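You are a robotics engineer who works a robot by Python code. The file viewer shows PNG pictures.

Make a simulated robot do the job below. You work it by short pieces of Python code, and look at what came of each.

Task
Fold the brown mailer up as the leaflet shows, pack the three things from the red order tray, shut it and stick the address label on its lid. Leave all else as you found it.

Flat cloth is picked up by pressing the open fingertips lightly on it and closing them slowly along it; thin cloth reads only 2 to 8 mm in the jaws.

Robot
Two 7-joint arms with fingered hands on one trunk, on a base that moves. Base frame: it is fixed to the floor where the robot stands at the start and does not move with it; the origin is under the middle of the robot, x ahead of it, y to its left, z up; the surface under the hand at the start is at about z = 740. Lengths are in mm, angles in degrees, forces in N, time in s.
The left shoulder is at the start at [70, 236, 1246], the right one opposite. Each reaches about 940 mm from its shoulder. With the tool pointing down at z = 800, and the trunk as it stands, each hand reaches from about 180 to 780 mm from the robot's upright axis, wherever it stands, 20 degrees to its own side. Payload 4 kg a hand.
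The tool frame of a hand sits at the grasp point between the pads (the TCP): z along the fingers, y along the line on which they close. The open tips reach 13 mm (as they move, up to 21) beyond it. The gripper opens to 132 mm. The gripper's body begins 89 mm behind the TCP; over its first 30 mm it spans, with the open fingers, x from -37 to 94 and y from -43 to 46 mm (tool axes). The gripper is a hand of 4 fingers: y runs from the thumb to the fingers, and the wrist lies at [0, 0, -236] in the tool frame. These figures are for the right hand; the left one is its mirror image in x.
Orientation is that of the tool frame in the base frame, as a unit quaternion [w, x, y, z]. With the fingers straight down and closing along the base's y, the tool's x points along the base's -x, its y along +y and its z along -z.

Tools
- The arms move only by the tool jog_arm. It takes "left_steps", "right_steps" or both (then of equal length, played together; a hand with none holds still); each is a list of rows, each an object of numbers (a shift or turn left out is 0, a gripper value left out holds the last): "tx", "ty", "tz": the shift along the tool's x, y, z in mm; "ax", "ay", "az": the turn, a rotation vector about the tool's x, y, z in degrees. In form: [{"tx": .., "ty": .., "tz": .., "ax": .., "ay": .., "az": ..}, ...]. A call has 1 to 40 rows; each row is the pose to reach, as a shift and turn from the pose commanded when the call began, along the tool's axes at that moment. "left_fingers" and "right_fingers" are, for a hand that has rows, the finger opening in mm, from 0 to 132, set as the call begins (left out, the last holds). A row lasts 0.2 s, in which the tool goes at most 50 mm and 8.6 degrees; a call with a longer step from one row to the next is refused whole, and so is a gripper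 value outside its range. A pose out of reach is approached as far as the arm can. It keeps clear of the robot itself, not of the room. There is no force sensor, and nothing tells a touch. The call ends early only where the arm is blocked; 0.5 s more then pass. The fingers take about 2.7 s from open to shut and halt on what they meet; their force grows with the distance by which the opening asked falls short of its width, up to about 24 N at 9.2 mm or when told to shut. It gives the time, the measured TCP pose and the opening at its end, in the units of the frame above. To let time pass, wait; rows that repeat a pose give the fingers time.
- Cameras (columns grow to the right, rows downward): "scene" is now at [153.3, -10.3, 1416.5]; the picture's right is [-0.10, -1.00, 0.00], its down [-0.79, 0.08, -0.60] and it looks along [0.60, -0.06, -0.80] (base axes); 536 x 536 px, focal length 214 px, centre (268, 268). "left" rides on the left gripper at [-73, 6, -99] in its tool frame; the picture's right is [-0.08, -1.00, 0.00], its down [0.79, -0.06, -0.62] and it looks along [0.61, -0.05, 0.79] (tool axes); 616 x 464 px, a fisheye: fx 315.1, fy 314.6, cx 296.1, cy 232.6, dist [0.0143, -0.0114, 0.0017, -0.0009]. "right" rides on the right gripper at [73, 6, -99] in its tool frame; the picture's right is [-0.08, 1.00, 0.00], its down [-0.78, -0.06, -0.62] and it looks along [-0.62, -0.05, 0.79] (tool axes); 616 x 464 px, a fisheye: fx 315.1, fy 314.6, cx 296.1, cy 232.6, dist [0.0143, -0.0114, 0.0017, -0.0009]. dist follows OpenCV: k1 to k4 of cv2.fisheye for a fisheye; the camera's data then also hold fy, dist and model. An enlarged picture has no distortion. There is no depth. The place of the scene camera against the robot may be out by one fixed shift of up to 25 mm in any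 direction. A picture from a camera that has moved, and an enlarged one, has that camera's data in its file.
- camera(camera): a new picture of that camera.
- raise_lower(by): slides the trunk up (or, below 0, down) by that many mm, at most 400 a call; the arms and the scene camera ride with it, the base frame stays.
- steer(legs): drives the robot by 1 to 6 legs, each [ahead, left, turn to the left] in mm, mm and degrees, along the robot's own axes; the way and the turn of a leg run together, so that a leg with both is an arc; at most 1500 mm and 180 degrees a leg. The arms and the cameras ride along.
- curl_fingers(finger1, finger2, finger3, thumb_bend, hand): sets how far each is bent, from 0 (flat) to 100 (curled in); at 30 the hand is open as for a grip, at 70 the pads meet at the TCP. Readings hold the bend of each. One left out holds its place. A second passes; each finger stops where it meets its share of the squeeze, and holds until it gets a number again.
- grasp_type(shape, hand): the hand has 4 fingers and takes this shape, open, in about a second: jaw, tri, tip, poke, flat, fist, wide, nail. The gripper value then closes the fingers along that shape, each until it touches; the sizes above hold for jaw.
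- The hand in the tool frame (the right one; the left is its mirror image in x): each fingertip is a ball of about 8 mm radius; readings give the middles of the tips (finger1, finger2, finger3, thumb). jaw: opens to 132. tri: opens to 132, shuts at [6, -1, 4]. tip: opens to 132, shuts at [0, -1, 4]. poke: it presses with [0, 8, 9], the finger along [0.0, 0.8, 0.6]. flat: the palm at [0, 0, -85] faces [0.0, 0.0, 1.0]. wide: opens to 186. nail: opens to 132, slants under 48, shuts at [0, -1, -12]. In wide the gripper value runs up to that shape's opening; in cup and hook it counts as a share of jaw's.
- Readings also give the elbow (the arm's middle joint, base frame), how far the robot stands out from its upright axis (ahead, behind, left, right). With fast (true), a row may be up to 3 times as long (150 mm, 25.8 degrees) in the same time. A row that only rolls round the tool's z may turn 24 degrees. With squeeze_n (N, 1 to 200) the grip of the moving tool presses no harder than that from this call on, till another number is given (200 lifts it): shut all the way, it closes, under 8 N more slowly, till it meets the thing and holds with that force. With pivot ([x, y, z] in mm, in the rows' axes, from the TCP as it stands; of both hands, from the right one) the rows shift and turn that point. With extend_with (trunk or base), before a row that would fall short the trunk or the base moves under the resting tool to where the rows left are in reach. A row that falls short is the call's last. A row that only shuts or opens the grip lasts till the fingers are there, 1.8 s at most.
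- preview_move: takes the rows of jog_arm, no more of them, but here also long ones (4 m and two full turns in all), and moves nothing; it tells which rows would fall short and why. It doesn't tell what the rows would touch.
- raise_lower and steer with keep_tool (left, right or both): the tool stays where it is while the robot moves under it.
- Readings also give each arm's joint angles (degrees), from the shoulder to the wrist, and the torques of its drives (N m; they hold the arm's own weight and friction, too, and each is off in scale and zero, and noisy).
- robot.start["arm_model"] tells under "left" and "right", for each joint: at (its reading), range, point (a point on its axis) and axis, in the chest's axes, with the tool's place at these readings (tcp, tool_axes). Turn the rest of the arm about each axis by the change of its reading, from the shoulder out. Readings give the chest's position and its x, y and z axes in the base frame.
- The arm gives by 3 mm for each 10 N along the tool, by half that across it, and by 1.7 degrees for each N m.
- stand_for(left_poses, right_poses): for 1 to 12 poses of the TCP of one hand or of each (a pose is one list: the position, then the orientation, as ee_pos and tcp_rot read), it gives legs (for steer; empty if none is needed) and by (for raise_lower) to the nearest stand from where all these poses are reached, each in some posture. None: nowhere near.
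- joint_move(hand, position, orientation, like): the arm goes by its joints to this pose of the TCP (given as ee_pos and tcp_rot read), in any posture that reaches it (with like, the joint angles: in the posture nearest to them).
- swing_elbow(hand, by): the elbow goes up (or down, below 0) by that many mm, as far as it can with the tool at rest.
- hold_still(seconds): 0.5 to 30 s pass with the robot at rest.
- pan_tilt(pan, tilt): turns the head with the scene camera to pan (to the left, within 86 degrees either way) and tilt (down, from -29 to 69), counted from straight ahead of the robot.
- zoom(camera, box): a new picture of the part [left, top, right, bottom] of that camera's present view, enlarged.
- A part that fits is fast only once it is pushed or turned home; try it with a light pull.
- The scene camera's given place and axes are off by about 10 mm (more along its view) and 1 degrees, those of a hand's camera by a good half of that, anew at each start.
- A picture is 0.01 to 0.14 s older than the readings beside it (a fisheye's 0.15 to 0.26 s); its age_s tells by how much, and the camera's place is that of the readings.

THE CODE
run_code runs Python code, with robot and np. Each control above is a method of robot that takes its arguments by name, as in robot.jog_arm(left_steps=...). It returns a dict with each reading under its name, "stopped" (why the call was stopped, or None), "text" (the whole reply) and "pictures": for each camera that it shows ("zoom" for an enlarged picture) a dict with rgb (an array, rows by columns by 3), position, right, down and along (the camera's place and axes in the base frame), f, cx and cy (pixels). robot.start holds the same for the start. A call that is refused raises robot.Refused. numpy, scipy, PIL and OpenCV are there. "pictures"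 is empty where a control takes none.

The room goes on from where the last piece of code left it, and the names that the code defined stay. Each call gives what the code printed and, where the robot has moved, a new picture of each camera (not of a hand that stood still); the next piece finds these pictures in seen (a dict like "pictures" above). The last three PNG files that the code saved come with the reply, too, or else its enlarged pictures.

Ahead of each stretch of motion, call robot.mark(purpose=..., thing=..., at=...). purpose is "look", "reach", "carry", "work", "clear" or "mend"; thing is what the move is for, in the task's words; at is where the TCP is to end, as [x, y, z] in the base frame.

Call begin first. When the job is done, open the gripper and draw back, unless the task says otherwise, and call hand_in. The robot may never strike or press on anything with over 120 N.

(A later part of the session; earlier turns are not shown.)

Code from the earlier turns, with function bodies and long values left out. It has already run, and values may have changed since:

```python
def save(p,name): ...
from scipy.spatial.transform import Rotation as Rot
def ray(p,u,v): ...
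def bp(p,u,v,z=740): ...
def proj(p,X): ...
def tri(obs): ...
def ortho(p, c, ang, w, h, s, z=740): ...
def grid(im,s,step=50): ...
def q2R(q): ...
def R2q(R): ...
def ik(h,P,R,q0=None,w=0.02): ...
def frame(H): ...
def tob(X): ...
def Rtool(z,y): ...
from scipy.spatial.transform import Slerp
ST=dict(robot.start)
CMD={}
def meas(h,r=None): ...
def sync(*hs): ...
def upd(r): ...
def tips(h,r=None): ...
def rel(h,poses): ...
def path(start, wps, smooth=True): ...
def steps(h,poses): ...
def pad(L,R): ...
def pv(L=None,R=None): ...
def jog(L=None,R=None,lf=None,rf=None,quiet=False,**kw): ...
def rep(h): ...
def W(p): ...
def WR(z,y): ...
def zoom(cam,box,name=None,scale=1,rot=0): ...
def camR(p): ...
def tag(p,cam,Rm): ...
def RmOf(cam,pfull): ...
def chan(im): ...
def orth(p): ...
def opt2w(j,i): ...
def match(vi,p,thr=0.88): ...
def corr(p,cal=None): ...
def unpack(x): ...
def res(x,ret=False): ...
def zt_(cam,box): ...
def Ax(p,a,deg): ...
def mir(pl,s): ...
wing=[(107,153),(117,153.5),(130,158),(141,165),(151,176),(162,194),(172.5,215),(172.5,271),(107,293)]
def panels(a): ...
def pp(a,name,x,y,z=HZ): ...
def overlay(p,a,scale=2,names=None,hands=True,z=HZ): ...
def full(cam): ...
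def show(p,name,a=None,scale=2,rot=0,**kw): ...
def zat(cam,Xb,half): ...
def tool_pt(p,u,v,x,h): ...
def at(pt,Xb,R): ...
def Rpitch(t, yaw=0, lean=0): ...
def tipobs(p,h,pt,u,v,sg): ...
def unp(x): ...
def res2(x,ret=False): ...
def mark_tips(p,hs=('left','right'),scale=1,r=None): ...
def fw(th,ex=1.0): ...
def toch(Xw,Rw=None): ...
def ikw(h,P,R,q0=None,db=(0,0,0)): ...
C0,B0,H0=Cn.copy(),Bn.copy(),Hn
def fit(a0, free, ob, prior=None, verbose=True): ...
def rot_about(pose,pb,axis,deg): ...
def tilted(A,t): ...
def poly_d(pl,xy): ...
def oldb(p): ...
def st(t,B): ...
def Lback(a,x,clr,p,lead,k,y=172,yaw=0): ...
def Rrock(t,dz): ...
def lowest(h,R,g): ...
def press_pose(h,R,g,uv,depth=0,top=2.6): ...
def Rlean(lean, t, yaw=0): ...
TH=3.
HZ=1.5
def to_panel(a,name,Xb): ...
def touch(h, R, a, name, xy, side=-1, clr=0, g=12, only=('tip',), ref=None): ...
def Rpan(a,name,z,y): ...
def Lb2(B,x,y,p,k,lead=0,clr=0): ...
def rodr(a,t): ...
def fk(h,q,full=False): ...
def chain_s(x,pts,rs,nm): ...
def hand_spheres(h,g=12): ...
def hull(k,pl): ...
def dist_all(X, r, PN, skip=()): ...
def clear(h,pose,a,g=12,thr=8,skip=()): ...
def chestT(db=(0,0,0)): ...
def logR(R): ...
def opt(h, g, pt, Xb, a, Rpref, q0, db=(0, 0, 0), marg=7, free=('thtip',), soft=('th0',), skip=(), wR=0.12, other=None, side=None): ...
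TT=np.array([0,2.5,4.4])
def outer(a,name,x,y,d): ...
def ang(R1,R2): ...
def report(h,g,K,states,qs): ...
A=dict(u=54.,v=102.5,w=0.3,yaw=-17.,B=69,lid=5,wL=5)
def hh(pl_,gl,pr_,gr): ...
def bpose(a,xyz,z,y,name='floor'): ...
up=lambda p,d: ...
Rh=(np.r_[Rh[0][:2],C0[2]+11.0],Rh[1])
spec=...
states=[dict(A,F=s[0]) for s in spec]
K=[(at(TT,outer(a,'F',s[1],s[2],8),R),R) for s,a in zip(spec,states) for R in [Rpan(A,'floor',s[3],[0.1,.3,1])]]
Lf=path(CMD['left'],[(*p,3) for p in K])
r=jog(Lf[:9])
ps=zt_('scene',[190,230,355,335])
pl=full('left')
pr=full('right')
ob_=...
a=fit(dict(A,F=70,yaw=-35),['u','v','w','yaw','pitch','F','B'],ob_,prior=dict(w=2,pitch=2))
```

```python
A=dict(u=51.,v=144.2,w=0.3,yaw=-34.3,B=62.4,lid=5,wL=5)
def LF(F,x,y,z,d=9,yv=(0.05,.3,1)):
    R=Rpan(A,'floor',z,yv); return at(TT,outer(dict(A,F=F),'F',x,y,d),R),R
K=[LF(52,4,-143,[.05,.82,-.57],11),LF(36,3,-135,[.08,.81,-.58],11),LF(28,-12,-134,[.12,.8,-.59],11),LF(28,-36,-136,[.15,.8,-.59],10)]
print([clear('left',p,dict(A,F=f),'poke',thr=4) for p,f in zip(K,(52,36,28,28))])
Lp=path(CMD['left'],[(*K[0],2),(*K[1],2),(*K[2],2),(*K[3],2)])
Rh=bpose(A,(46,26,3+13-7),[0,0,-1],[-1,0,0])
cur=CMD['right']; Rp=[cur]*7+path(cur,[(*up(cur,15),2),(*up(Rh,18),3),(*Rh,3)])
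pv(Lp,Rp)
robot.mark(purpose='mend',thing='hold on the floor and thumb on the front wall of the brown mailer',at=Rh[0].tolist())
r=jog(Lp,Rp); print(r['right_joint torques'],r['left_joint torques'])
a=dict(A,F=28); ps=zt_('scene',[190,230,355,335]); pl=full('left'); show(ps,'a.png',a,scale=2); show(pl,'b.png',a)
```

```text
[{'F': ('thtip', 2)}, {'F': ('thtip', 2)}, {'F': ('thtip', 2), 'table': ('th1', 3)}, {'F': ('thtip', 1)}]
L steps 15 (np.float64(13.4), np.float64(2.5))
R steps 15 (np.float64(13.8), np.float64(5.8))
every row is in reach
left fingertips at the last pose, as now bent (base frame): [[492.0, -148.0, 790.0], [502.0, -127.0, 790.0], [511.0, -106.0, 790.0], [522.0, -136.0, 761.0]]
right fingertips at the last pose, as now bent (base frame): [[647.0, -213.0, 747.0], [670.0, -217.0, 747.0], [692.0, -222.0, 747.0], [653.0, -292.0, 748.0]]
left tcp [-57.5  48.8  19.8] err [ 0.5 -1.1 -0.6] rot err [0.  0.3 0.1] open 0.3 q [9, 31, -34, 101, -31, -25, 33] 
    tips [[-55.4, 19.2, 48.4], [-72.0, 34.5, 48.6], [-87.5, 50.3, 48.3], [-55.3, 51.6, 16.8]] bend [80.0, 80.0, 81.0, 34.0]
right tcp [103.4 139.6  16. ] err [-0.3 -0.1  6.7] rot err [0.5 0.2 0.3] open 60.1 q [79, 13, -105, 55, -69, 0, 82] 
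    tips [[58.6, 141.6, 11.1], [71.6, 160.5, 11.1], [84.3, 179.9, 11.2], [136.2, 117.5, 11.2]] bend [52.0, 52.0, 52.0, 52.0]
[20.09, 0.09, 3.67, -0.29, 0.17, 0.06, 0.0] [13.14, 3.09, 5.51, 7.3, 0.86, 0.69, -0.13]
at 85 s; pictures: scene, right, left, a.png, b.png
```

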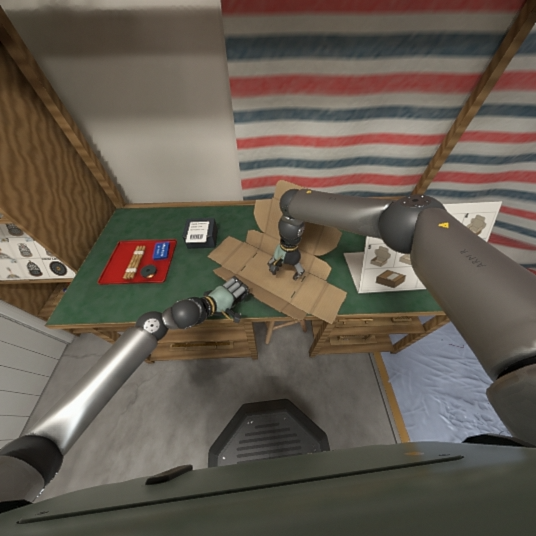

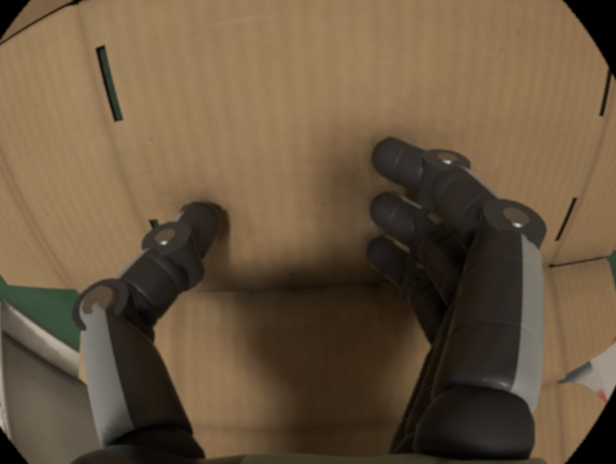

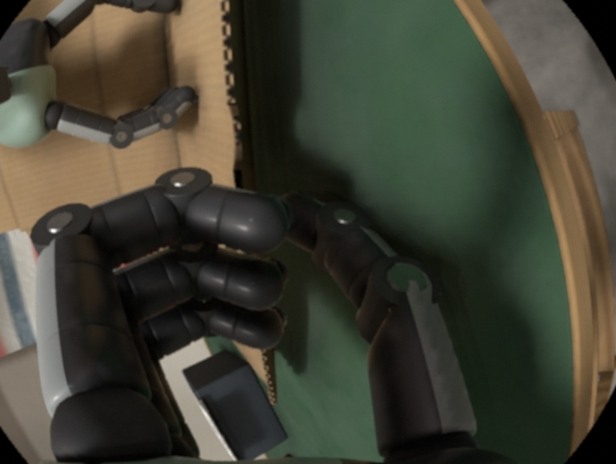

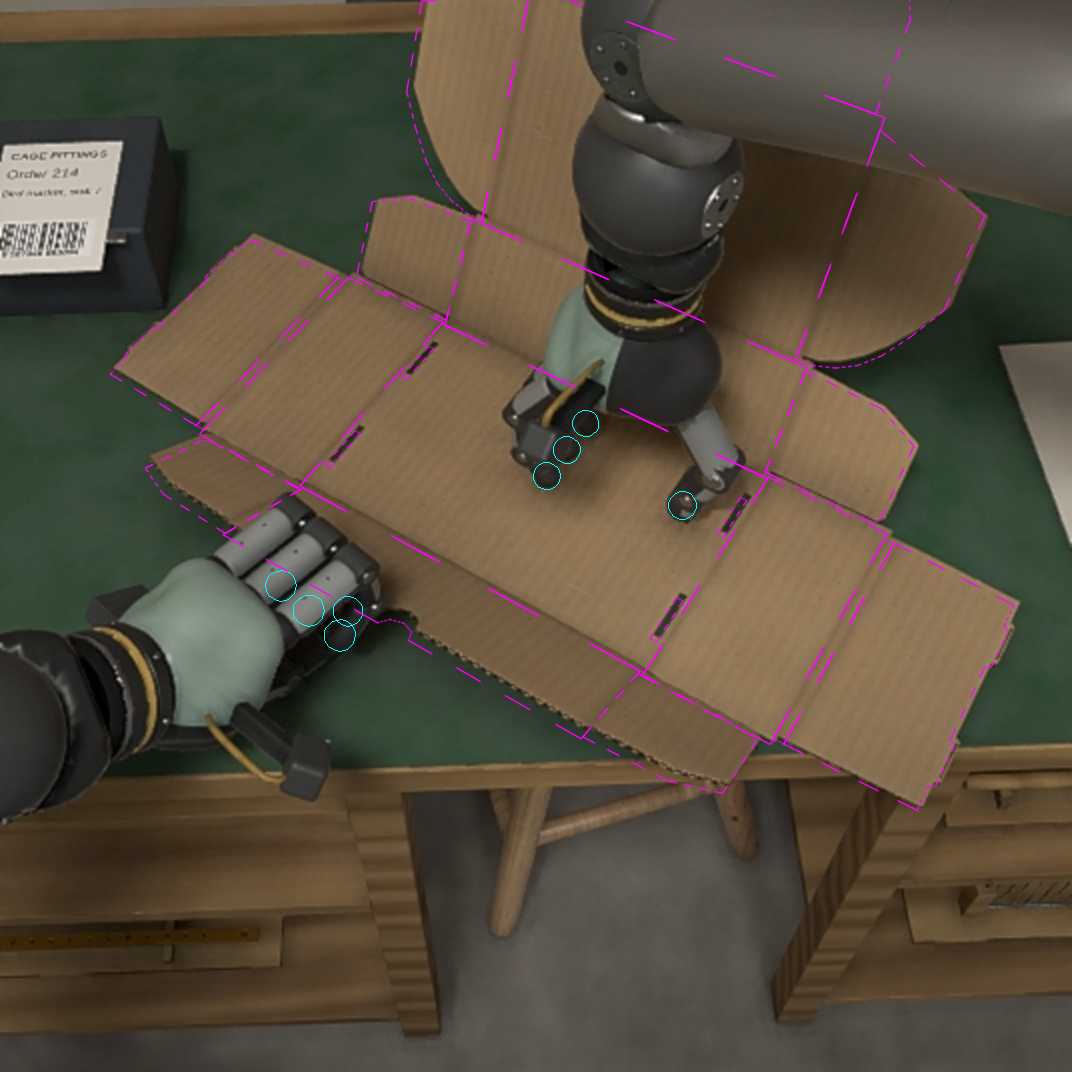

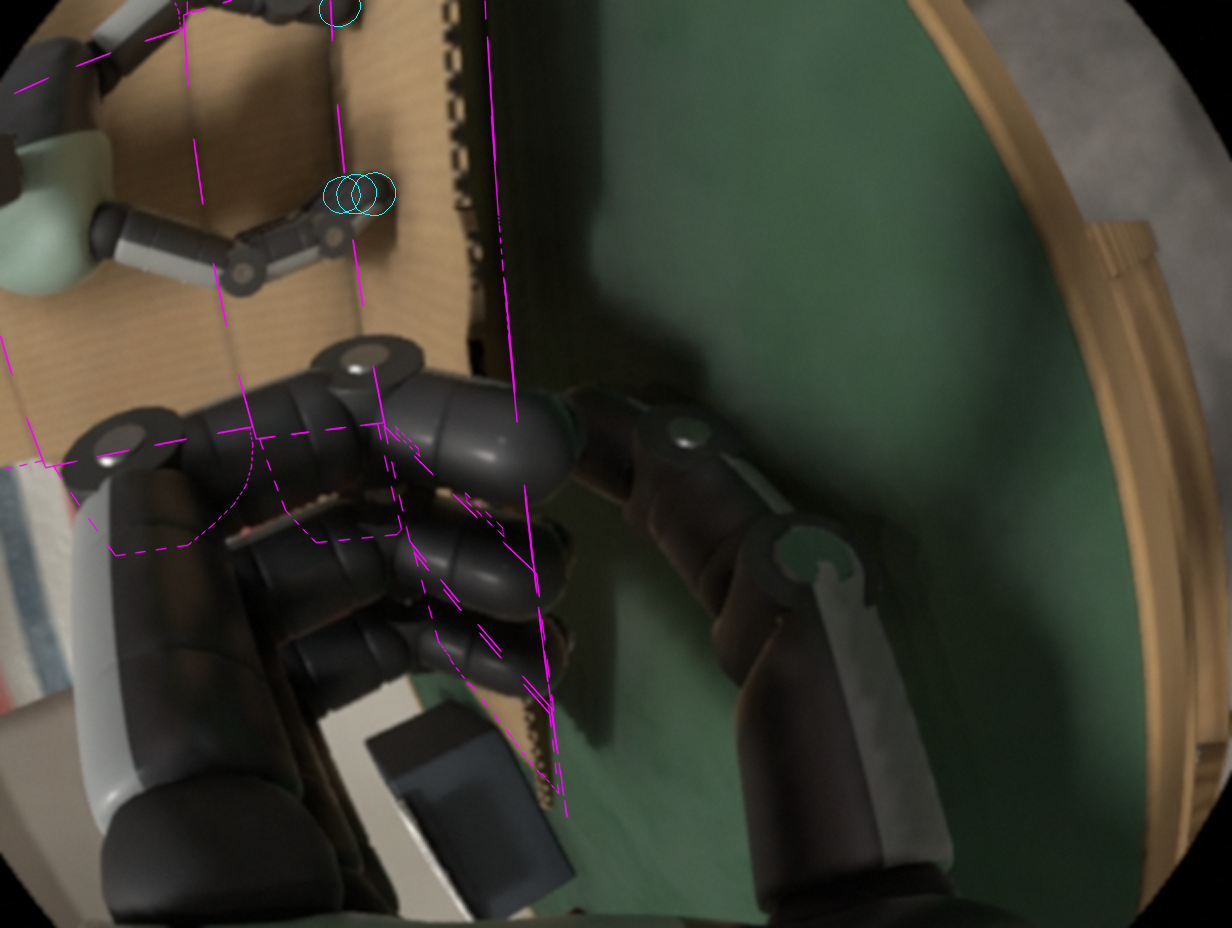

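```python
print(wing, TH, HZ)
p=zt_('scene',[150,160,380,350]); show(p,'a.png',dict(A,u=53,v=146,F=37),2)
rep('left');rep('right')
```

```text
[(107, 153), (117, 153.5), (130, 158), (141, 165), (151, 176), (162, 194), (172.5, 215), (172.5, 271), (107, 293)] 3.0 1.5
left tcp [-57.5  48.8  19.8] err [ 0.5 -1.1 -0.6] rot err [0.  0.3 0.1] open 0.3 q [9, 31, -34, 101, -31, -25, 33] 
    tips [[-55.4, 19.2, 48.4], [-72.0, 34.5, 48.6], [-87.5, 50.3, 48.3], [-55.3, 51.6, 16.8]] bend [80.0, 80.0, 81.0, 34.0]
right tcp [103.4 139.6  16. ] err [-0.3 -0.1  6.7] rot err [0.5 0.2 0.3] open 60.1 q [79, 13, -105, 55, -69, 0, 82] 
    tips [[58.6, 141.6, 11.1], [71.6, 160.5, 11.1], [84.3, 179.9, 11.2], [136.2, 117.5, 11.2]] bend [52.0, 52.0, 52.0, 52.0]
at 85 s; pictures: a.png
```

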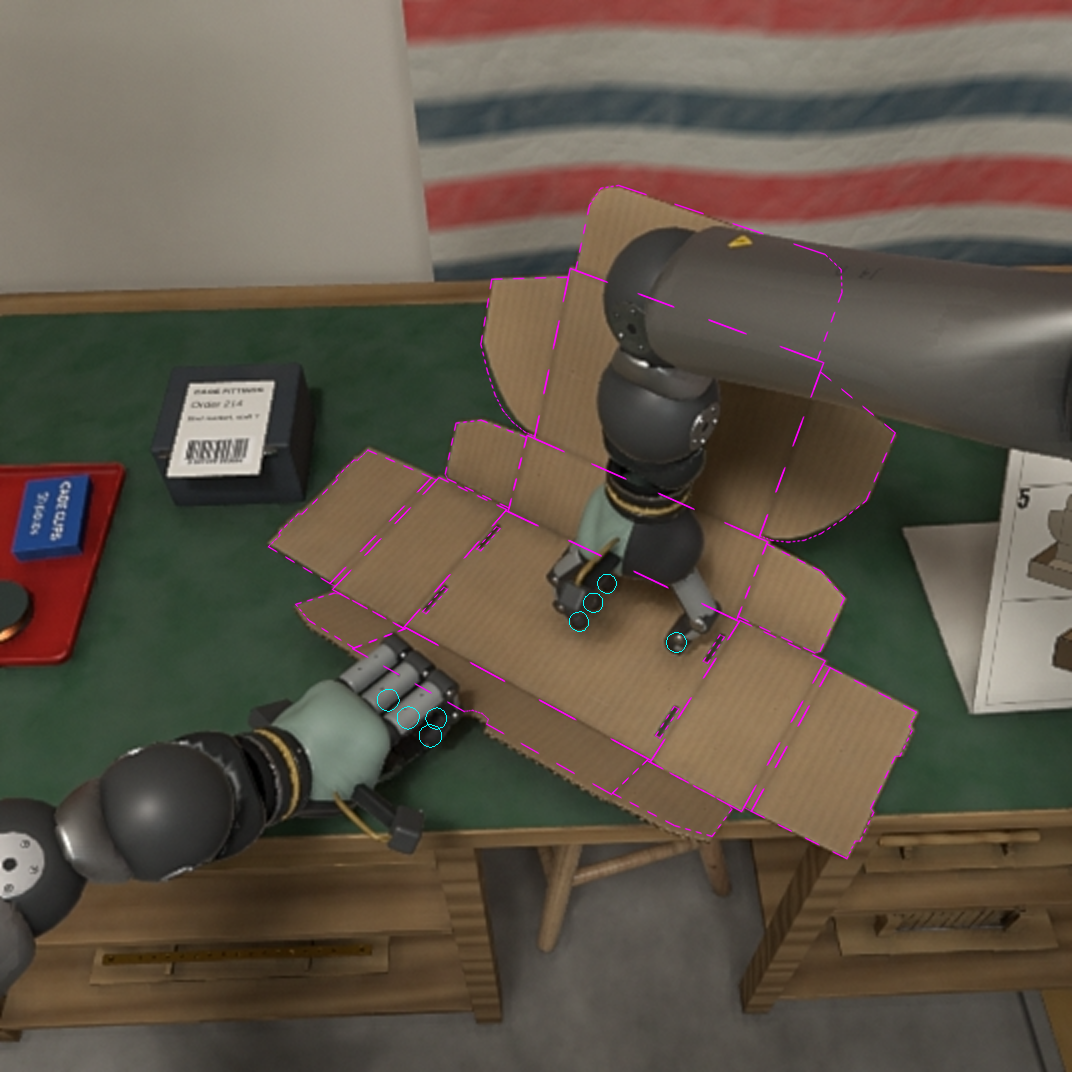

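```python
A.update(u=52.5,v=145.5)
Fs=[36,50,65,80,95,110,122,133]
zs=[np.array([.15,.8,-.59])+(np.array([.35,.5,-.8])-np.array([.15,.8,-.59]))*max(0,(F-65)/68) for F in Fs]
K=[LF(F,-36,-136,z,9) for F,z in zip(Fs,zs)]
q=None
for F,k in zip(Fs,K):
    r=ikw('left',*k,q); q=r[0]
    print(F,tob(k[0]).round(),np.round(q).astype(int),r[1:3],clear('left',k,dict(A,F=F),'poke',6),hh(k,'poke',CMD['right'],60),clear('right',meas('right'),dict(A,F=F),60,8))
L=path(CMD['left'],[(k[0],k[1],2) for k in K]); pv(L)
```

```text
36 [-54.  54.  29.] [ 14  35 -42 101 -28 -23  39] (np.float64(0.0), np.float64(0.0)) {'F': ('thtip', 0)} ('f1c2', 'cam', 79) {'floor': ('thtip', 0), 'table': ('thtip', 3)}
50 [-50.  61.  42.] [ 19  37 -47 102 -26 -23  43] (np.float64(0.0), np.float64(0.0)) {'F': ('thtip', 0)} ('f1c1', 'cam', 71) {'floor': ('thtip', 0), 'table': ('thtip', 3)}
65 [-43.  71.  52.] [ 22  37 -49 102 -27 -24  46] (np.float64(0.0), np.float64(0.0)) {'F': ('thtip', 0)} ('f1c1', 'cam', 61) {'floor': ('thtip', 0), 'table': ('thtip', 3)}
80 [-35.  83.  60.] [ 32  37 -55  99 -34 -23  54] (np.float64(0.0), np.float64(0.0)) {'F': ('thtip', 0)} ('f1c1', 'cam', 49) {'floor': ('thtip', 0), 'table': ('thtip', 3)}
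95 [-27.  96.  64.] [ 44  36 -64  94 -39 -18  60] (np.float64(0.0), np.float64(0.0)) {'F': ('thtip', 0)} ('f1c1', 'cam', 38) {'floor': ('thtip', 0), 'table': ('thtip', 3)}
110 [-18. 109.  63.] [ 53  33 -72  87 -42 -12  64] (np.float64(0.0), np.float64(0.0)) {'F': ('thtip', 0)} ('f1c1', 'cam', 31) {'floor': ('thtip', 0), 'table': ('thtip', 3)}
122 [-11. 120.  60.] [ 59  29 -78  81 -45  -7  65] (np.float64(0.0), np.float64(0.0)) {'F': ('thtip', 0)} ('f1c1', 'cam', 29) {'floor': ('thtip', 0), 'table': ('thtip', 3)}
133 [ -6. 128.  55.] [ 64  25 -82  74 -47  -1  64] (np.float64(0.0), np.float64(0.0)) {'F': ('thtip', 0)} ('f1c2', 'palm', 26) {'floor': ('thtip', 0), 'table': ('thtip', 3)}
L steps 16 (np.float64(8.3), np.float64(2.9))
every row is in reach
left fingertips at the last pose, as now bent (base frame): [[591.0, -164.0, 831.0], [606.0, -147.0, 829.0], [621.0, -129.0, 827.0], [614.0, -158.0, 793.0]]
at 85 s; pictures: scene
```

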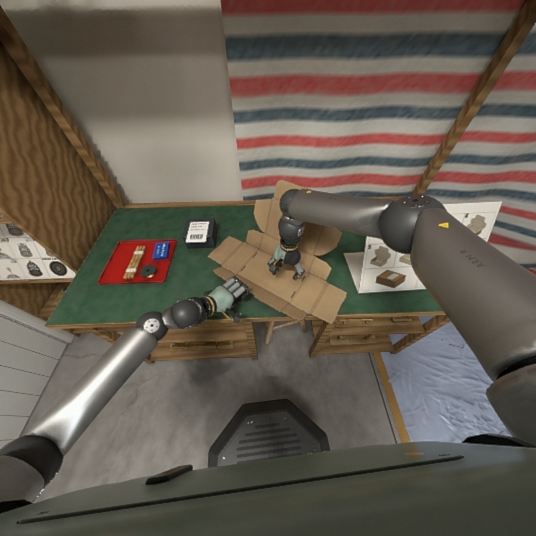

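```python
robot.mark(purpose='work',thing='front wall of the mailer',at=K[-1][0].round().tolist())
L=path(CMD['left'],[(k[0],k[1],2) for k in K[:5]])
jog(L)
p=zt_('scene',[190,210,360,345]); show(p,'a.png',dict(A,F=95),2)
rep('right')
```

```text
left tcp [-25.7  94.3  63.4] err [ 1.2 -1.4 -0.3] rot err [-0.1  0.1 -0.2] open 0.3 q [27, 25, -35, 93, -54, -29, 46] 
    tips [[-24.9, 68.2, 95.3], [-39.5, 85.5, 94.7], [-52.9, 103.0, 93.5], [-24.2, 95.4, 61.9]] bend [80.0, 80.0, 81.0, 34.0]
right tcp [104.9 142.1  15.6] err [1.2 2.4 6.3] rot err [ 0.7  0.4 -0.1] open 60.1 q [79, 13, -105, 55, -69, 0, 82] 
    tips [[60.1, 144.5, 10.8], [73.2, 163.2, 10.9], [86.1, 182.6, 11.0], [137.1, 121.0, 12.7]] bend [52.0, 52.0, 52.0, 52.0]
at 87 s; pictures: scene, left, a.png
```

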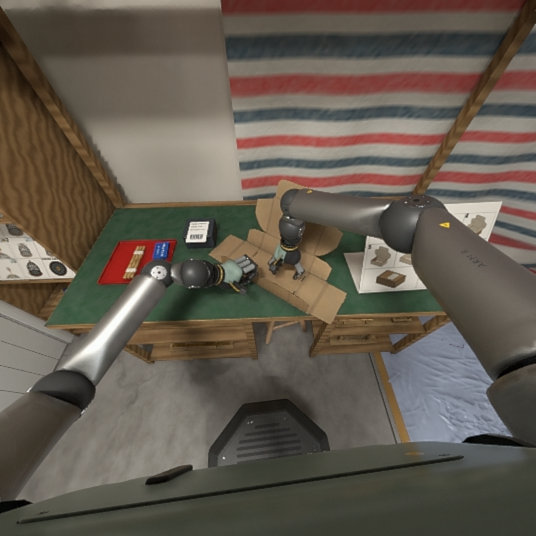

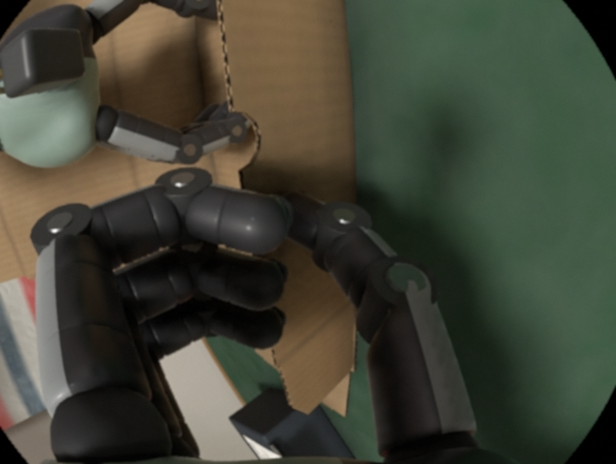

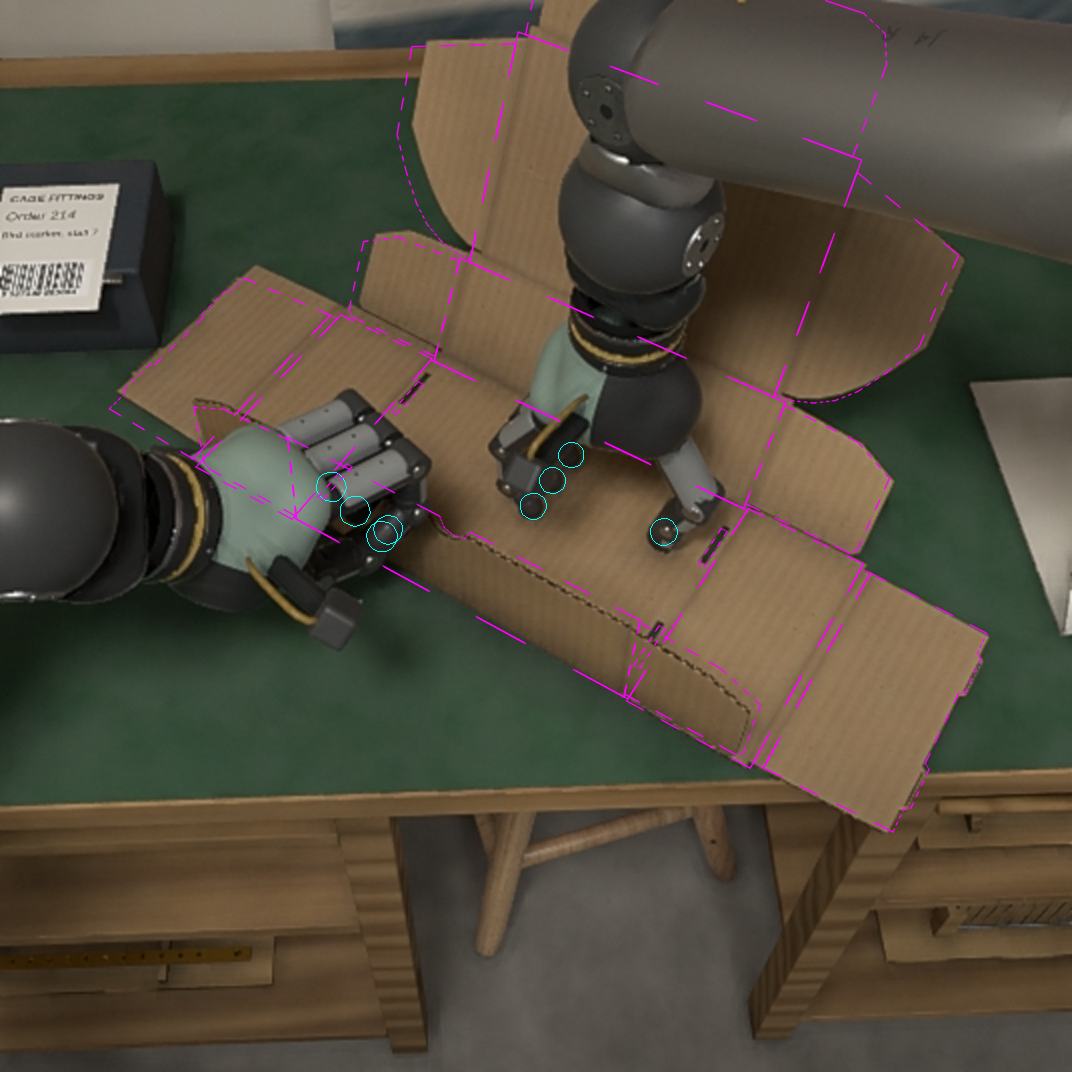

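```python
pA=p
print(p['rgb'].shape)
A2=fit(dict(A,F=85),['u','v','yaw','F','B'],[(p,2,'IL',-272,70.5,257,265),(p,2,'IL',-272,-70.5,119,389),(p,2,'IR',272,70.5,988,633),(p,2,'IR',272,-70.5,893,830),(p,2,'eFR',186.5,-133,750,711),(p,2,'eFL',-186.5,-133,196,401),(p,2,'wR',172.5,271,962,258),(p,2,'wL',-172.5,271,428,42)])
show(p,'a.png',A2,2)
```

```text
(536, 536, 3)
{'u': 56.1, 'v': 151.5, 'yaw': -35.9, 'F': 86.8, 'B': 63.2} res [1.0, 2.7, 0.9, 2.8, 0.2, 0.9, 2.1, 2.9]
at 87 s; pictures: a.png
```

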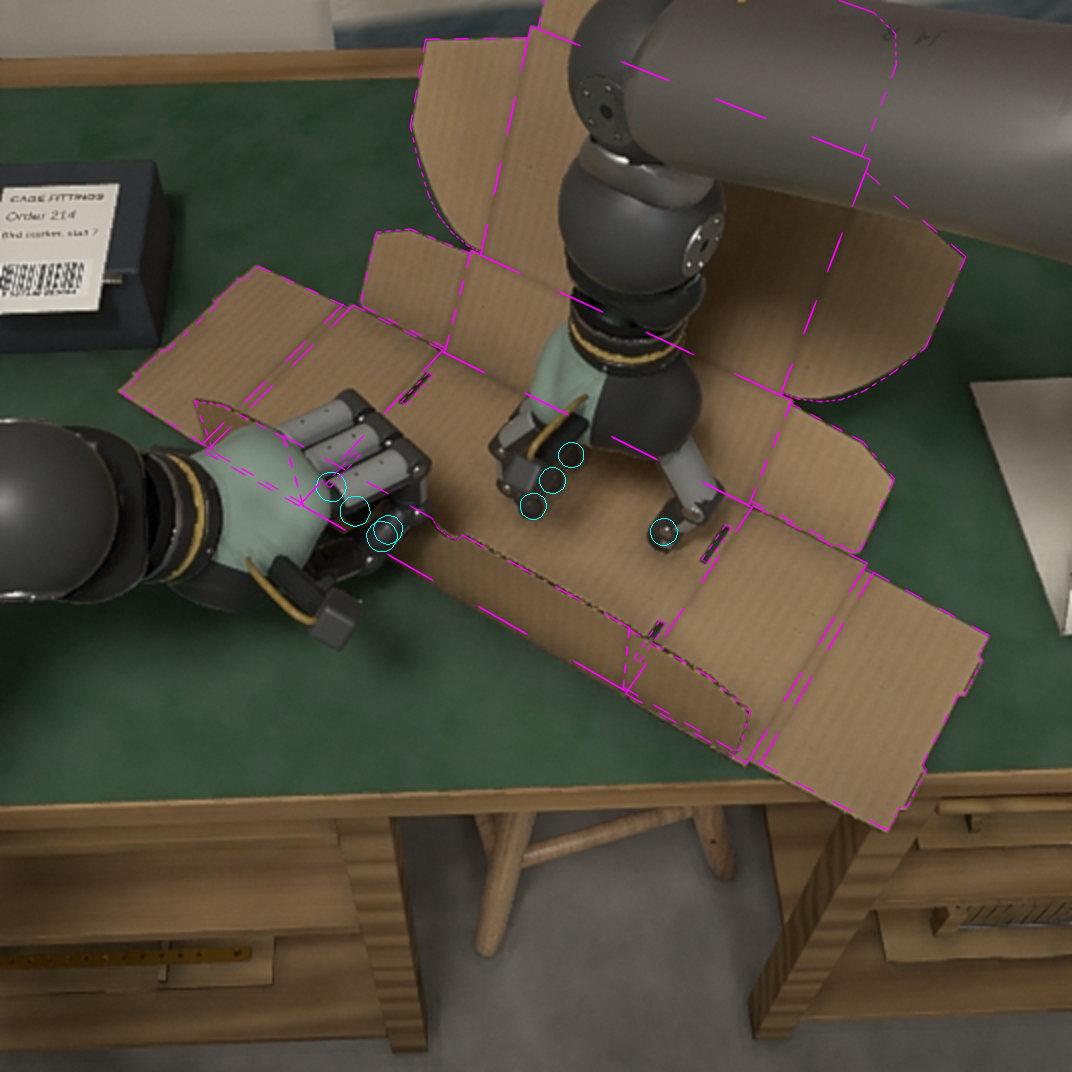

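```python
A.update(A2)
Fs=[97,108,118,128,137]
zs=[np.array([.15,.8,-.59])+(np.array([.35,.5,-.8])-np.array([.15,.8,-.59]))*max(0,(F-65)/68) for F in Fs]
K=[LF(F,-34,-137,z,9) for F,z in zip(Fs,zs)]
for F,k in zip(Fs,K):
    print(F,tob(k[0]).round(),clear('left',k,dict(A,F=F),'poke',6),hh(k,'poke',meas('right'),60),clear('right',meas('right'),dict(A,F=F),60,8))
L=path(CMD['left'],[(k[0],k[1],2) for k in K]); 
jog(L)
p=zt_('scene',[190,210,360,345]); show(p,'a.png',dict(A,F=135),2)
rep('right')
```

```text
97 [-22. 105.  65.] {'F': ('thtip', 0)} ('f1c1', 'cam', 36) {'floor': ('thtip', -1), 'table': ('thtip', 2)}
108 [-15. 114.  65.] {'F': ('thtip', 0)} ('f1c1', 'cam', 31) {'floor': ('thtip', -1), 'table': ('thtip', 2)}
118 [ -9. 123.  62.] {'F': ('thtip', 0)} ('f1c1', 'cam', 30) {'floor': ('thtip', -1), 'table': ('thtip', 2)}
128 [ -3. 132.  58.] {'F': ('thtip', 0)} ('f1c2', 'palm', 27) {'floor': ('thtip', -1), 'table': ('thtip', 2)}
137 [  2. 138.  53.] {'F': ('thtip', 0)} ('f1c2', 'palm', 19) {'floor': ('thtip', -1), 'F': ('f11', 7), 'table': ('thtip', 2)}
left tcp [  1.9 139.4  56.3] err [0.3 1.  3.2] rot err [-0.1 -0.1 -0. ] open 0.3 q [47, 14, -42, 63, -70, -22, 40] 
    tips [[0.8, 118.2, 91.6], [-9.4, 138.3, 89.7], [-18.5, 158.3, 87.0], [3.2, 139.2, 52.3]] bend [80.0, 80.0, 81.0, 34.0]
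right tcp [104.5 142.3  15.4] err [0.9 2.5 6.1] rot err [0.6 0.1 0. ] open 60.1 q [79, 13, -105, 55, -69, 0, 82] 
    tips [[59.8, 144.5, 10.4], [72.8, 163.3, 10.5], [85.6, 182.7, 10.6], [137.4, 119.3, 10.8]] bend [52.0, 52.0, 52.0, 52.0]
at 89 s; pictures: scene, left, a.png
```

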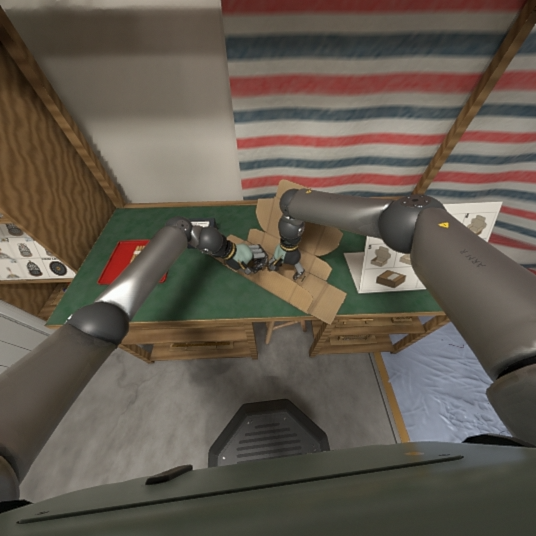

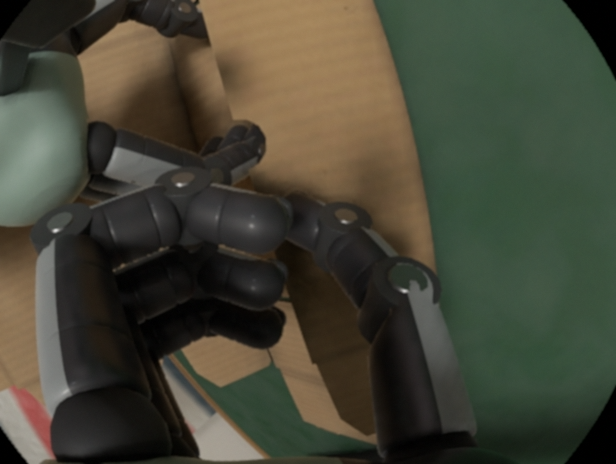

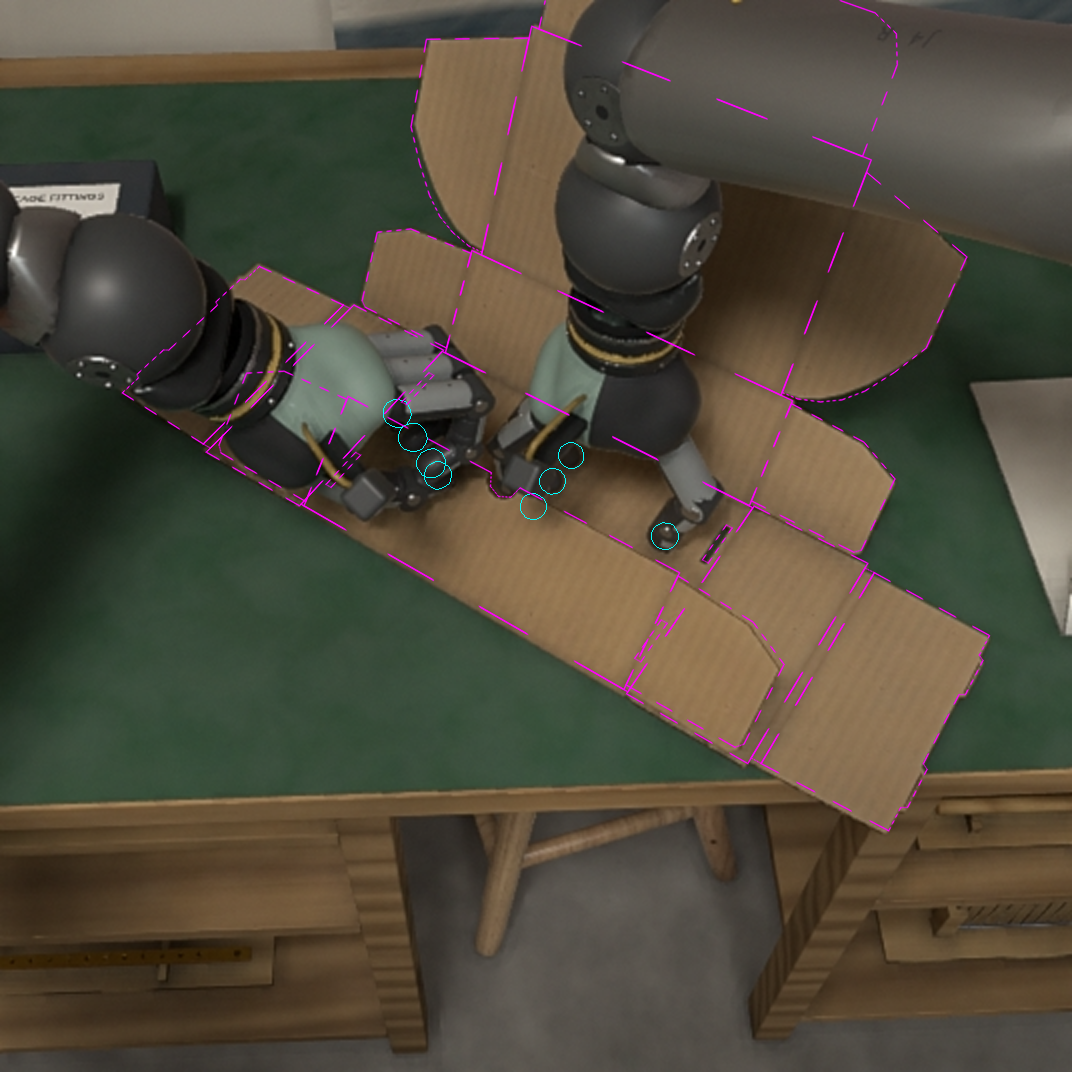

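```python
upd(robot.hold_still(seconds=10)); rep('left')
Fs=[125,110,95,80,66]
zs=[np.array([.15,.8,-.59])+(np.array([.35,.5,-.8])-np.array([.15,.8,-.59]))*max(0,(F-65)/68) for F in Fs]
K=[LF(F,-34,-137,z,9) for F,z in zip(Fs,zs)]
robot.mark(purpose='clear',thing='front wall of the mailer',at=K[-1][0].round().tolist())
jog(path(CMD['left'],[(k[0],k[1],2) for k in K]))
p=zt_('scene',[190,210,360,345]); show(p,'a.png',dict(A,F=75),2)
rep('right')
```

```text
left tcp [  1.8 139.3  56. ] err [0.1 0.8 2.9] rot err [-0.1 -0.1 -0. ] open 0.3 q [47, 14, -42, 63, -70, -23, 40] 
    tips [[0.6, 118.1, 91.3], [-9.6, 138.2, 89.4], [-18.6, 158.2, 86.7], [4.4, 139.2, 51.5]] bend [80.0, 80.0, 81.0, 34.0]
left tcp [-39.5  75.9  55.2] err [ 0.3 -2.7  1.4] rot err [ 0.  -0.1 -0. ] open 0.3 q [15, 29, -34, 100, -38, -27, 37] 
    tips [[-38.6, 46.3, 83.9], [-54.8, 62.2, 84.0], [-69.7, 78.5, 83.5], [-37.5, 77.8, 54.0]] bend [80.0, 80.0, 81.0, 35.0]
right tcp [103.3 142.3  17.1] err [-0.3  2.5  7.8] rot err [0.7 0.3 0. ] open 60.2 q [79, 13, -105, 55, -69, 0, 82] 
    tips [[58.6, 144.5, 12.3], [71.6, 163.3, 12.3], [84.4, 182.7, 12.5], [136.6, 119.4, 12.9]] bend [52.0, 52.0, 52.0, 52.0]
at 102 s; pictures: scene, left, a.png
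```

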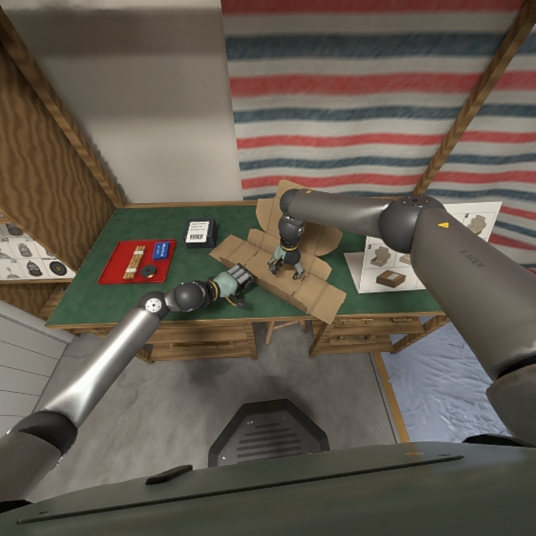

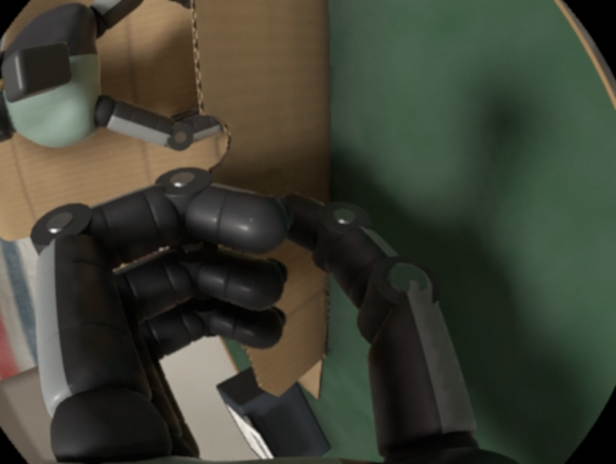

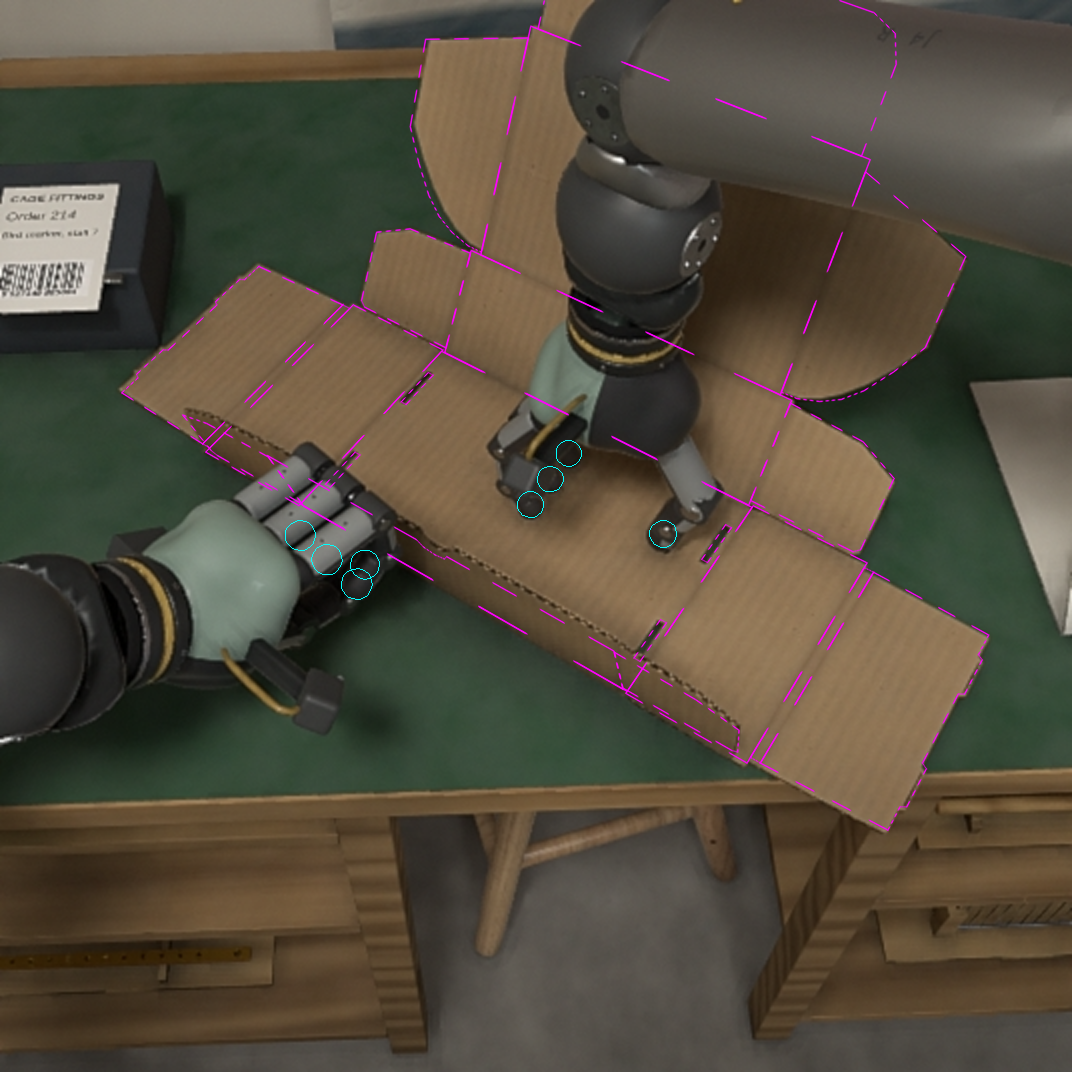

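```python
print([ (j['range']) for j in robot.start['arm_model']['right']['joints']] if 'joints' in robot.start['arm_model']['right'] else robot.start['arm_model']['right'])
A=fit(dict(A,F=77),['F'],[(p,2,'eFR',186.5,-133,739,727),(p,2,'eFL',-186.5,-133,186,410)])
```

```text
{'at': [108.53, 48.03, -110.13, 90.01, -83.76, 12.17, 40.52], 'range': [[-66.0, 170.0], [-23.0, 147.0], [-147.0, 147.0], [2.0, 144.0], [-84.0, 84.0], [-115.0, 115.0], [-172.0, 172.0]], 'point': [[65.5, -161.9, 0.6], [65.5, -235.1, 0.6], [131.5, -312.6, 23.0], [309.7, -473.7, 72.1], [545.7, -321.1, 50.2], [556.9, -333.7, -26.4], [557.2, -333.7, -81.4]], 'axis': [[0.0, -1.0, 0.0003], [0.3212, -0.0003, -0.947], [0.6333, -0.7435, 0.215], [-0.0592, 0.2305, 0.9713], [0.6334, -0.7433, 0.215], [0.7605, 0.6493, 0.0041], [0.0059, -0.0006, -1.0]], 'slides': [False, False, False, False, False, False, False], 'tcp': [558.3, -333.8, -262.7], 'tool_axes': [[-1.0, 0.0005, -0.0059], [0.0005, 1.0, -0.0006], [0.0059, -0.0006, -1.0]]}
{'F': 77.3} res [1.2, 1.1]
at 102 s; pictures: none, as the robot has not moved
```

```python
def Rb(a,z,y): return Rpan(a,'floor',z,y)
def sd(d): return np.sin(np.radians(d))
def cd(d): return np.cos(np.radians(d))
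def fpress(h,a,xy,z,y,g,depth=0):
    R=Rb(a,z,y); S,nm=hand_spheres(h,g); ok=[i for i,n in enumerate(nm) if n.endswith('tip')]
    low=min((R@S[i,:3])[2]-S[i,3] for i in ok)
    X=pp(a,'floor',xy[0],xy[1],0); X[2]=3.0-low-depth
    return W(X),R
print('left candidates')
for nm,z,y,g in [('camL',[0,0.1,-1],[0,-1,0],70),('camR',[0,0,-1],[0,1,0],70),('camR lean',[.3,0,-1],[0,1,0],70),('camF',[0,.15,-1],[1,0,0],60),('diag',[0,0,-1],[1,1,0],70),('diag2',[0.1,0.1,-1],[1,-1,0],70)]:
    k=fpress('left',A,(-60,0),z,y,g); r=ikw('left',*k); print(nm,tob(k[0]).round(),np.round(r[0]).astype(int),r[1:],clear('left',k,A,g,12,skip=('floor',)))
print('right V')
for pit in (25,35,45):
  for x in (165,82):
    k=bpose(A,(x,5,35),[-cd(pit),0,-sd(pit)],[0,1,0]); r=ikw('right',*k); print(pit,x,tob(k[0]).round(),np.round(r[0]).astype(int),r[1:],clear('right',k,A,186 if x>100 else 55,12,skip=('eFR','eBR')))
print('right roll')
for lam in (90,70,50,20,0,-15):
    k=bpose(A,(130,0,90),[-sd(lam),0,-cd(lam)],[-cd(lam),0,sd(lam)]); r=ikw('right',*k); print(lam,np.round(r[0]).astype(int),r[1:])
```

```text
left candidates
camL [  7. 187.  20.] [  78  -21 -147   19  -46   40  -65] (np.float64(1.2), np.float64(0.6), array([ -99., -124.,  413.]), array([ -8., 164., 255.])) {'table': ('f1tip', 3)}
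camR [  7. 187.  16.] [ 62 -21 -11  11   0 -74 -16] (np.float64(0.9), np.float64(0.4), array([-107., -133.,  379.]), array([  7., 185., 253.])) {'table': ('f1tip', 3)}
camR lean [  7. 187.  22.] [ 63 -18   8  10   0 -77 -26] (np.float64(8.8), np.float64(3.9), array([-136., -123.,  381.]), array([-52., 203., 253.])) {'table': ('f3tip', 3)}
camF [  7. 187.  19.] [ 58 -11 -27  24 -49 -64 -57] (np.float64(0.0), np.float64(0.0), array([-155., -134.,  348.]), array([-13., 158., 253.])) {'table': ('f1tip', 3)}
diag [  7. 187.  16.] [  78  -21 -147   19  -48   40   69] (np.float64(9.2), np.float64(4.9), array([ -97., -125.,  413.]), array([ -6., 161., 254.])) {'table': ('f1tip', 3)}
diag2 [  7. 187.  19.] [  78  -19 -147   18  -42   45  -19] (np.float64(2.5), np.float64(1.3), array([-112., -120.,  410.]), array([-28., 175., 253.])) {'table': ('f1tip', 3)}
right V
25 165 [193.  59.  35.] [  2  53 -31  96 -23  11 126] (np.float64(0.0), np.float64(0.0), array([ 518., -352.,  283.]), array([366., -67., 135.])) {'table': ('f3tip', 4)}
25 82 [125. 107.  35.] [  9  37 -25  89 -35   1 119] (np.float64(0.0), np.float64(0.0), array([ 447., -320.,  227.]), array([299., -18., 135.])) {'floor': ('f3tip', 1), 'SR': ('f31', 12), 'table': ('f3tip', 4)}
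35 165 [193.  59.  35.] [  4  51 -26 100 -35  -2 129] (np.float64(0.0), np.float64(0.0), array([ 513., -343.,  280.]), array([350., -55., 171.])) {'table': ('f3tip', 6)}
35 82 [125. 107.  35.] [ 13  37 -25  92 -42 -11 124] (np.float64(0.0), np.float64(0.0), array([ 447., -301.,  234.]), array([282.,  -6., 171.])) {'floor': ('f3tip', 2), 'table': ('f3tip', 6)}
45 165 [193.  59.  35.] [ 14  54 -35 102 -41 -11 138] (np.float64(0.0), np.float64(0.0), array([ 519., -309.,  301.]), array([328., -39., 202.])) {'table': ('f3tip', 8)}
45 82 [125. 107.  35.] [ 19  36 -27  93 -52 -22 131] (np.float64(0.0), np.float64(0.0), array([ 438., -273.,  240.]), array([261.,   9., 202.])) {'floor': ('f3tip', 4), 'table': ('f3tip', 8)}
right roll
90 [ 17  54 -63  88  19  32  50] (np.float64(0.0), np.float64(0.0), array([ 514., -308.,  294.]), array([353., -63.,  90.]))
70 [ 23  62 -60 102  -2  11  50] (np.float64(0.0), np.float64(0.0), array([ 542., -301.,  340.]), array([341., -55., 171.]))
50 [ 40  64 -67 108 -25  -7  61] (np.float64(0.0), np.float64(0.0), array([ 543., -261.,  375.]), array([308., -31., 242.]))
20 [ 78  48 -96 102 -57 -11  89] (np.float64(0.0), np.float64(0.0), array([ 475., -143.,  451.]), array([227.,  28., 312.]))
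0 [  95   28 -118   89  -65    5  101] (np.float64(0.0), np.float64(0.0), array([369., -78., 520.]), array([161.,  75., 327.]))
-15 [  98   10 -130   73  -70   22  100] (np.float64(0.0), np.float64(0.0), array([269., -60., 535.]), array([112., 111., 319.]))
at 102 s; pictures: none, as the robot has not moved
```

```python
An=dict(A,v=A['v']-85)
for nm,z,y,g in [('camL',[0,0,-1],[0,-1,0],56),('camR',[0,0,-1],[0,1,0],56),('camF',[0,0,-1],[1,0,0],60)]:
    k=fpress('left',An,(-60,0),z,y,g); r=ikw('left',*k); print(nm,tob(k[0]).round(),np.round(r[0]).astype(int),r[1:],clear('left',k,An,g,12,skip=('floor',)))
print(ST['robot x, y, heading'],[ (k,ST[k]) for k in ST if 'stand' in k or 'out' in k])
print((B0.T@CMD['left'][1]).round(2), (panels(A)['floor'][0][:3,:3].T@B0.T@CMD['left'][1]).round(2))
```

```text
camL [  7. 102.  16.] [  80   -8 -114   44  -67    9  -73] (np.float64(0.0), np.float64(0.0), array([-161., -102.,  434.]), array([  8., 102., 252.])) {'table': ('f1tip', 3)}
camR [  7. 102.  16.] [ 36 -15 -13  55 -43 -96  23] (np.float64(0.0), np.float64(0.0), array([-135., -210.,  254.]), array([  7., 102., 252.])) {'table': ('f1tip', 3)}
camF [  7. 102.  16.] [  80   -8 -113   44  -68    8   16] (np.float64(0.0), np.float64(0.0), array([-161., -103.,  431.]), array([  7., 102., 252.])) {'SL': ('thtip', 11), 'table': ('f1tip', 3)}
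[41.2, -401.9, 25.0] [('stands out', [694.0, 288.0, 469.0, 362.0]), ("right joints allow a turn about the tool's z of", [100.0, -280.0]), ("left joints allow a turn about the tool's z of", [260.0, -160.0])]
[[-0.69  0.43  0.59]
 [ 0.73  0.41  0.55]
 [-0.01  0.81 -0.59]] [[-0.98  0.1   0.15]
 [ 0.18  0.58  0.79]
 [-0.01  0.81 -0.59]]
at 102 s; pictures: none, as the robot has not moved
```

```python
Lh=bpose(An,(-125,-10,125),[0,0,-1],[1,0,0])
l0=CMD['left']; l1=(l0[0]+B0@np.array([-18,-26,22.]),l0[1])
Rm=Slerp([0,1],Rot.from_matrix([l0[1],Lh[1]]))(0.35).as_matrix()
l2=(W([-70,45,125]),Rm)
L=path(l0,[(l1[0],l1[1],2),(l2[0],l2[1],5),(Lh[0],Lh[1],8)])
r0=CMD['right']; r1=(r0[0]+B0@np.array([0,-90,0.]),r0[1])
R=[r0]*6+path(r0,[(r0[0]+B0@np.array([0,-6,0.]),r0[1],1),(r1[0]+B0@np.array([0,6,0.]),r1[1],7),(r1[0],r1[1],1)])
for i,(a_,b_) in enumerate(zip(L,R)):
    a=dict(A,v=A['v']+(tob(b_[0])-tob(r0[0]))[1]*.94)
    print(i,tob(a_[0]).round(),clear('left',a_,a,'poke',15),hh(a_,'poke',b_,60))
print(hh(Lh,132,r1,60),clear('left',Lh,An,132,15))
_=pv(L,R)
```

```text
0 [-51.  62.  65.] {} ('f1c1', 'cam', 70)
1 [-58.  53.  76.] {} ('f1c1', 'cam', 80)
2 [-61.  50.  88.] {} ('f1c1', 'cam', 85)
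3 [-64.  47. 101.] {} ('f1c1', 'cam', 90)
4 [-66.  46. 113.] {} ('thtip', 'cam', 95)
5 [-68.  45. 122.] {} ('thtip', 'cam', 97)
6 [-70.  45. 125.] {} ('thtip', 'cam', 98)
7 [-71.  47. 125.] {} ('f2c1', 'cam', 96)
8 [-71.  52. 125.] {} ('f2c1', 'cam', 92)
9 [-70.  60. 125.] {} ('f3c2', 'wrist', 80)
10 [-67.  71. 125.] {} ('f3c2', 'wrist', 69)
11 [-64.  83. 125.] {} ('f3c2', 'wrist', 62)
12 [-61.  98. 125.] {} ('f3c2', 'wrist', 58)
13 [-56. 114. 125.] {} ('f3c2', 'wrist', 58)
14 [-51. 132. 125.] {} ('f3c2', 'wrist', 62)
('f3tip', 'palm', 47) {}
L steps 15 (np.float64(22.5), np.float64(7.6))
R steps 15 (np.float64(13.0), np.float64(0.0))
every row is in reach
left fingertips at the last pose, as now bent (base frame): [[574.0, -117.0, 899.0], [596.0, -123.0, 899.0], [618.0, -129.0, 899.0], [599.0, -113.0, 863.0]]
right fingertips at the last pose, as now bent (base frame): [[564.0, -244.0, 746.0], [586.0, -249.0, 747.0], [609.0, -255.0, 747.0], [569.0, -325.0, 747.0]]
at 102 s; pictures: scene
```

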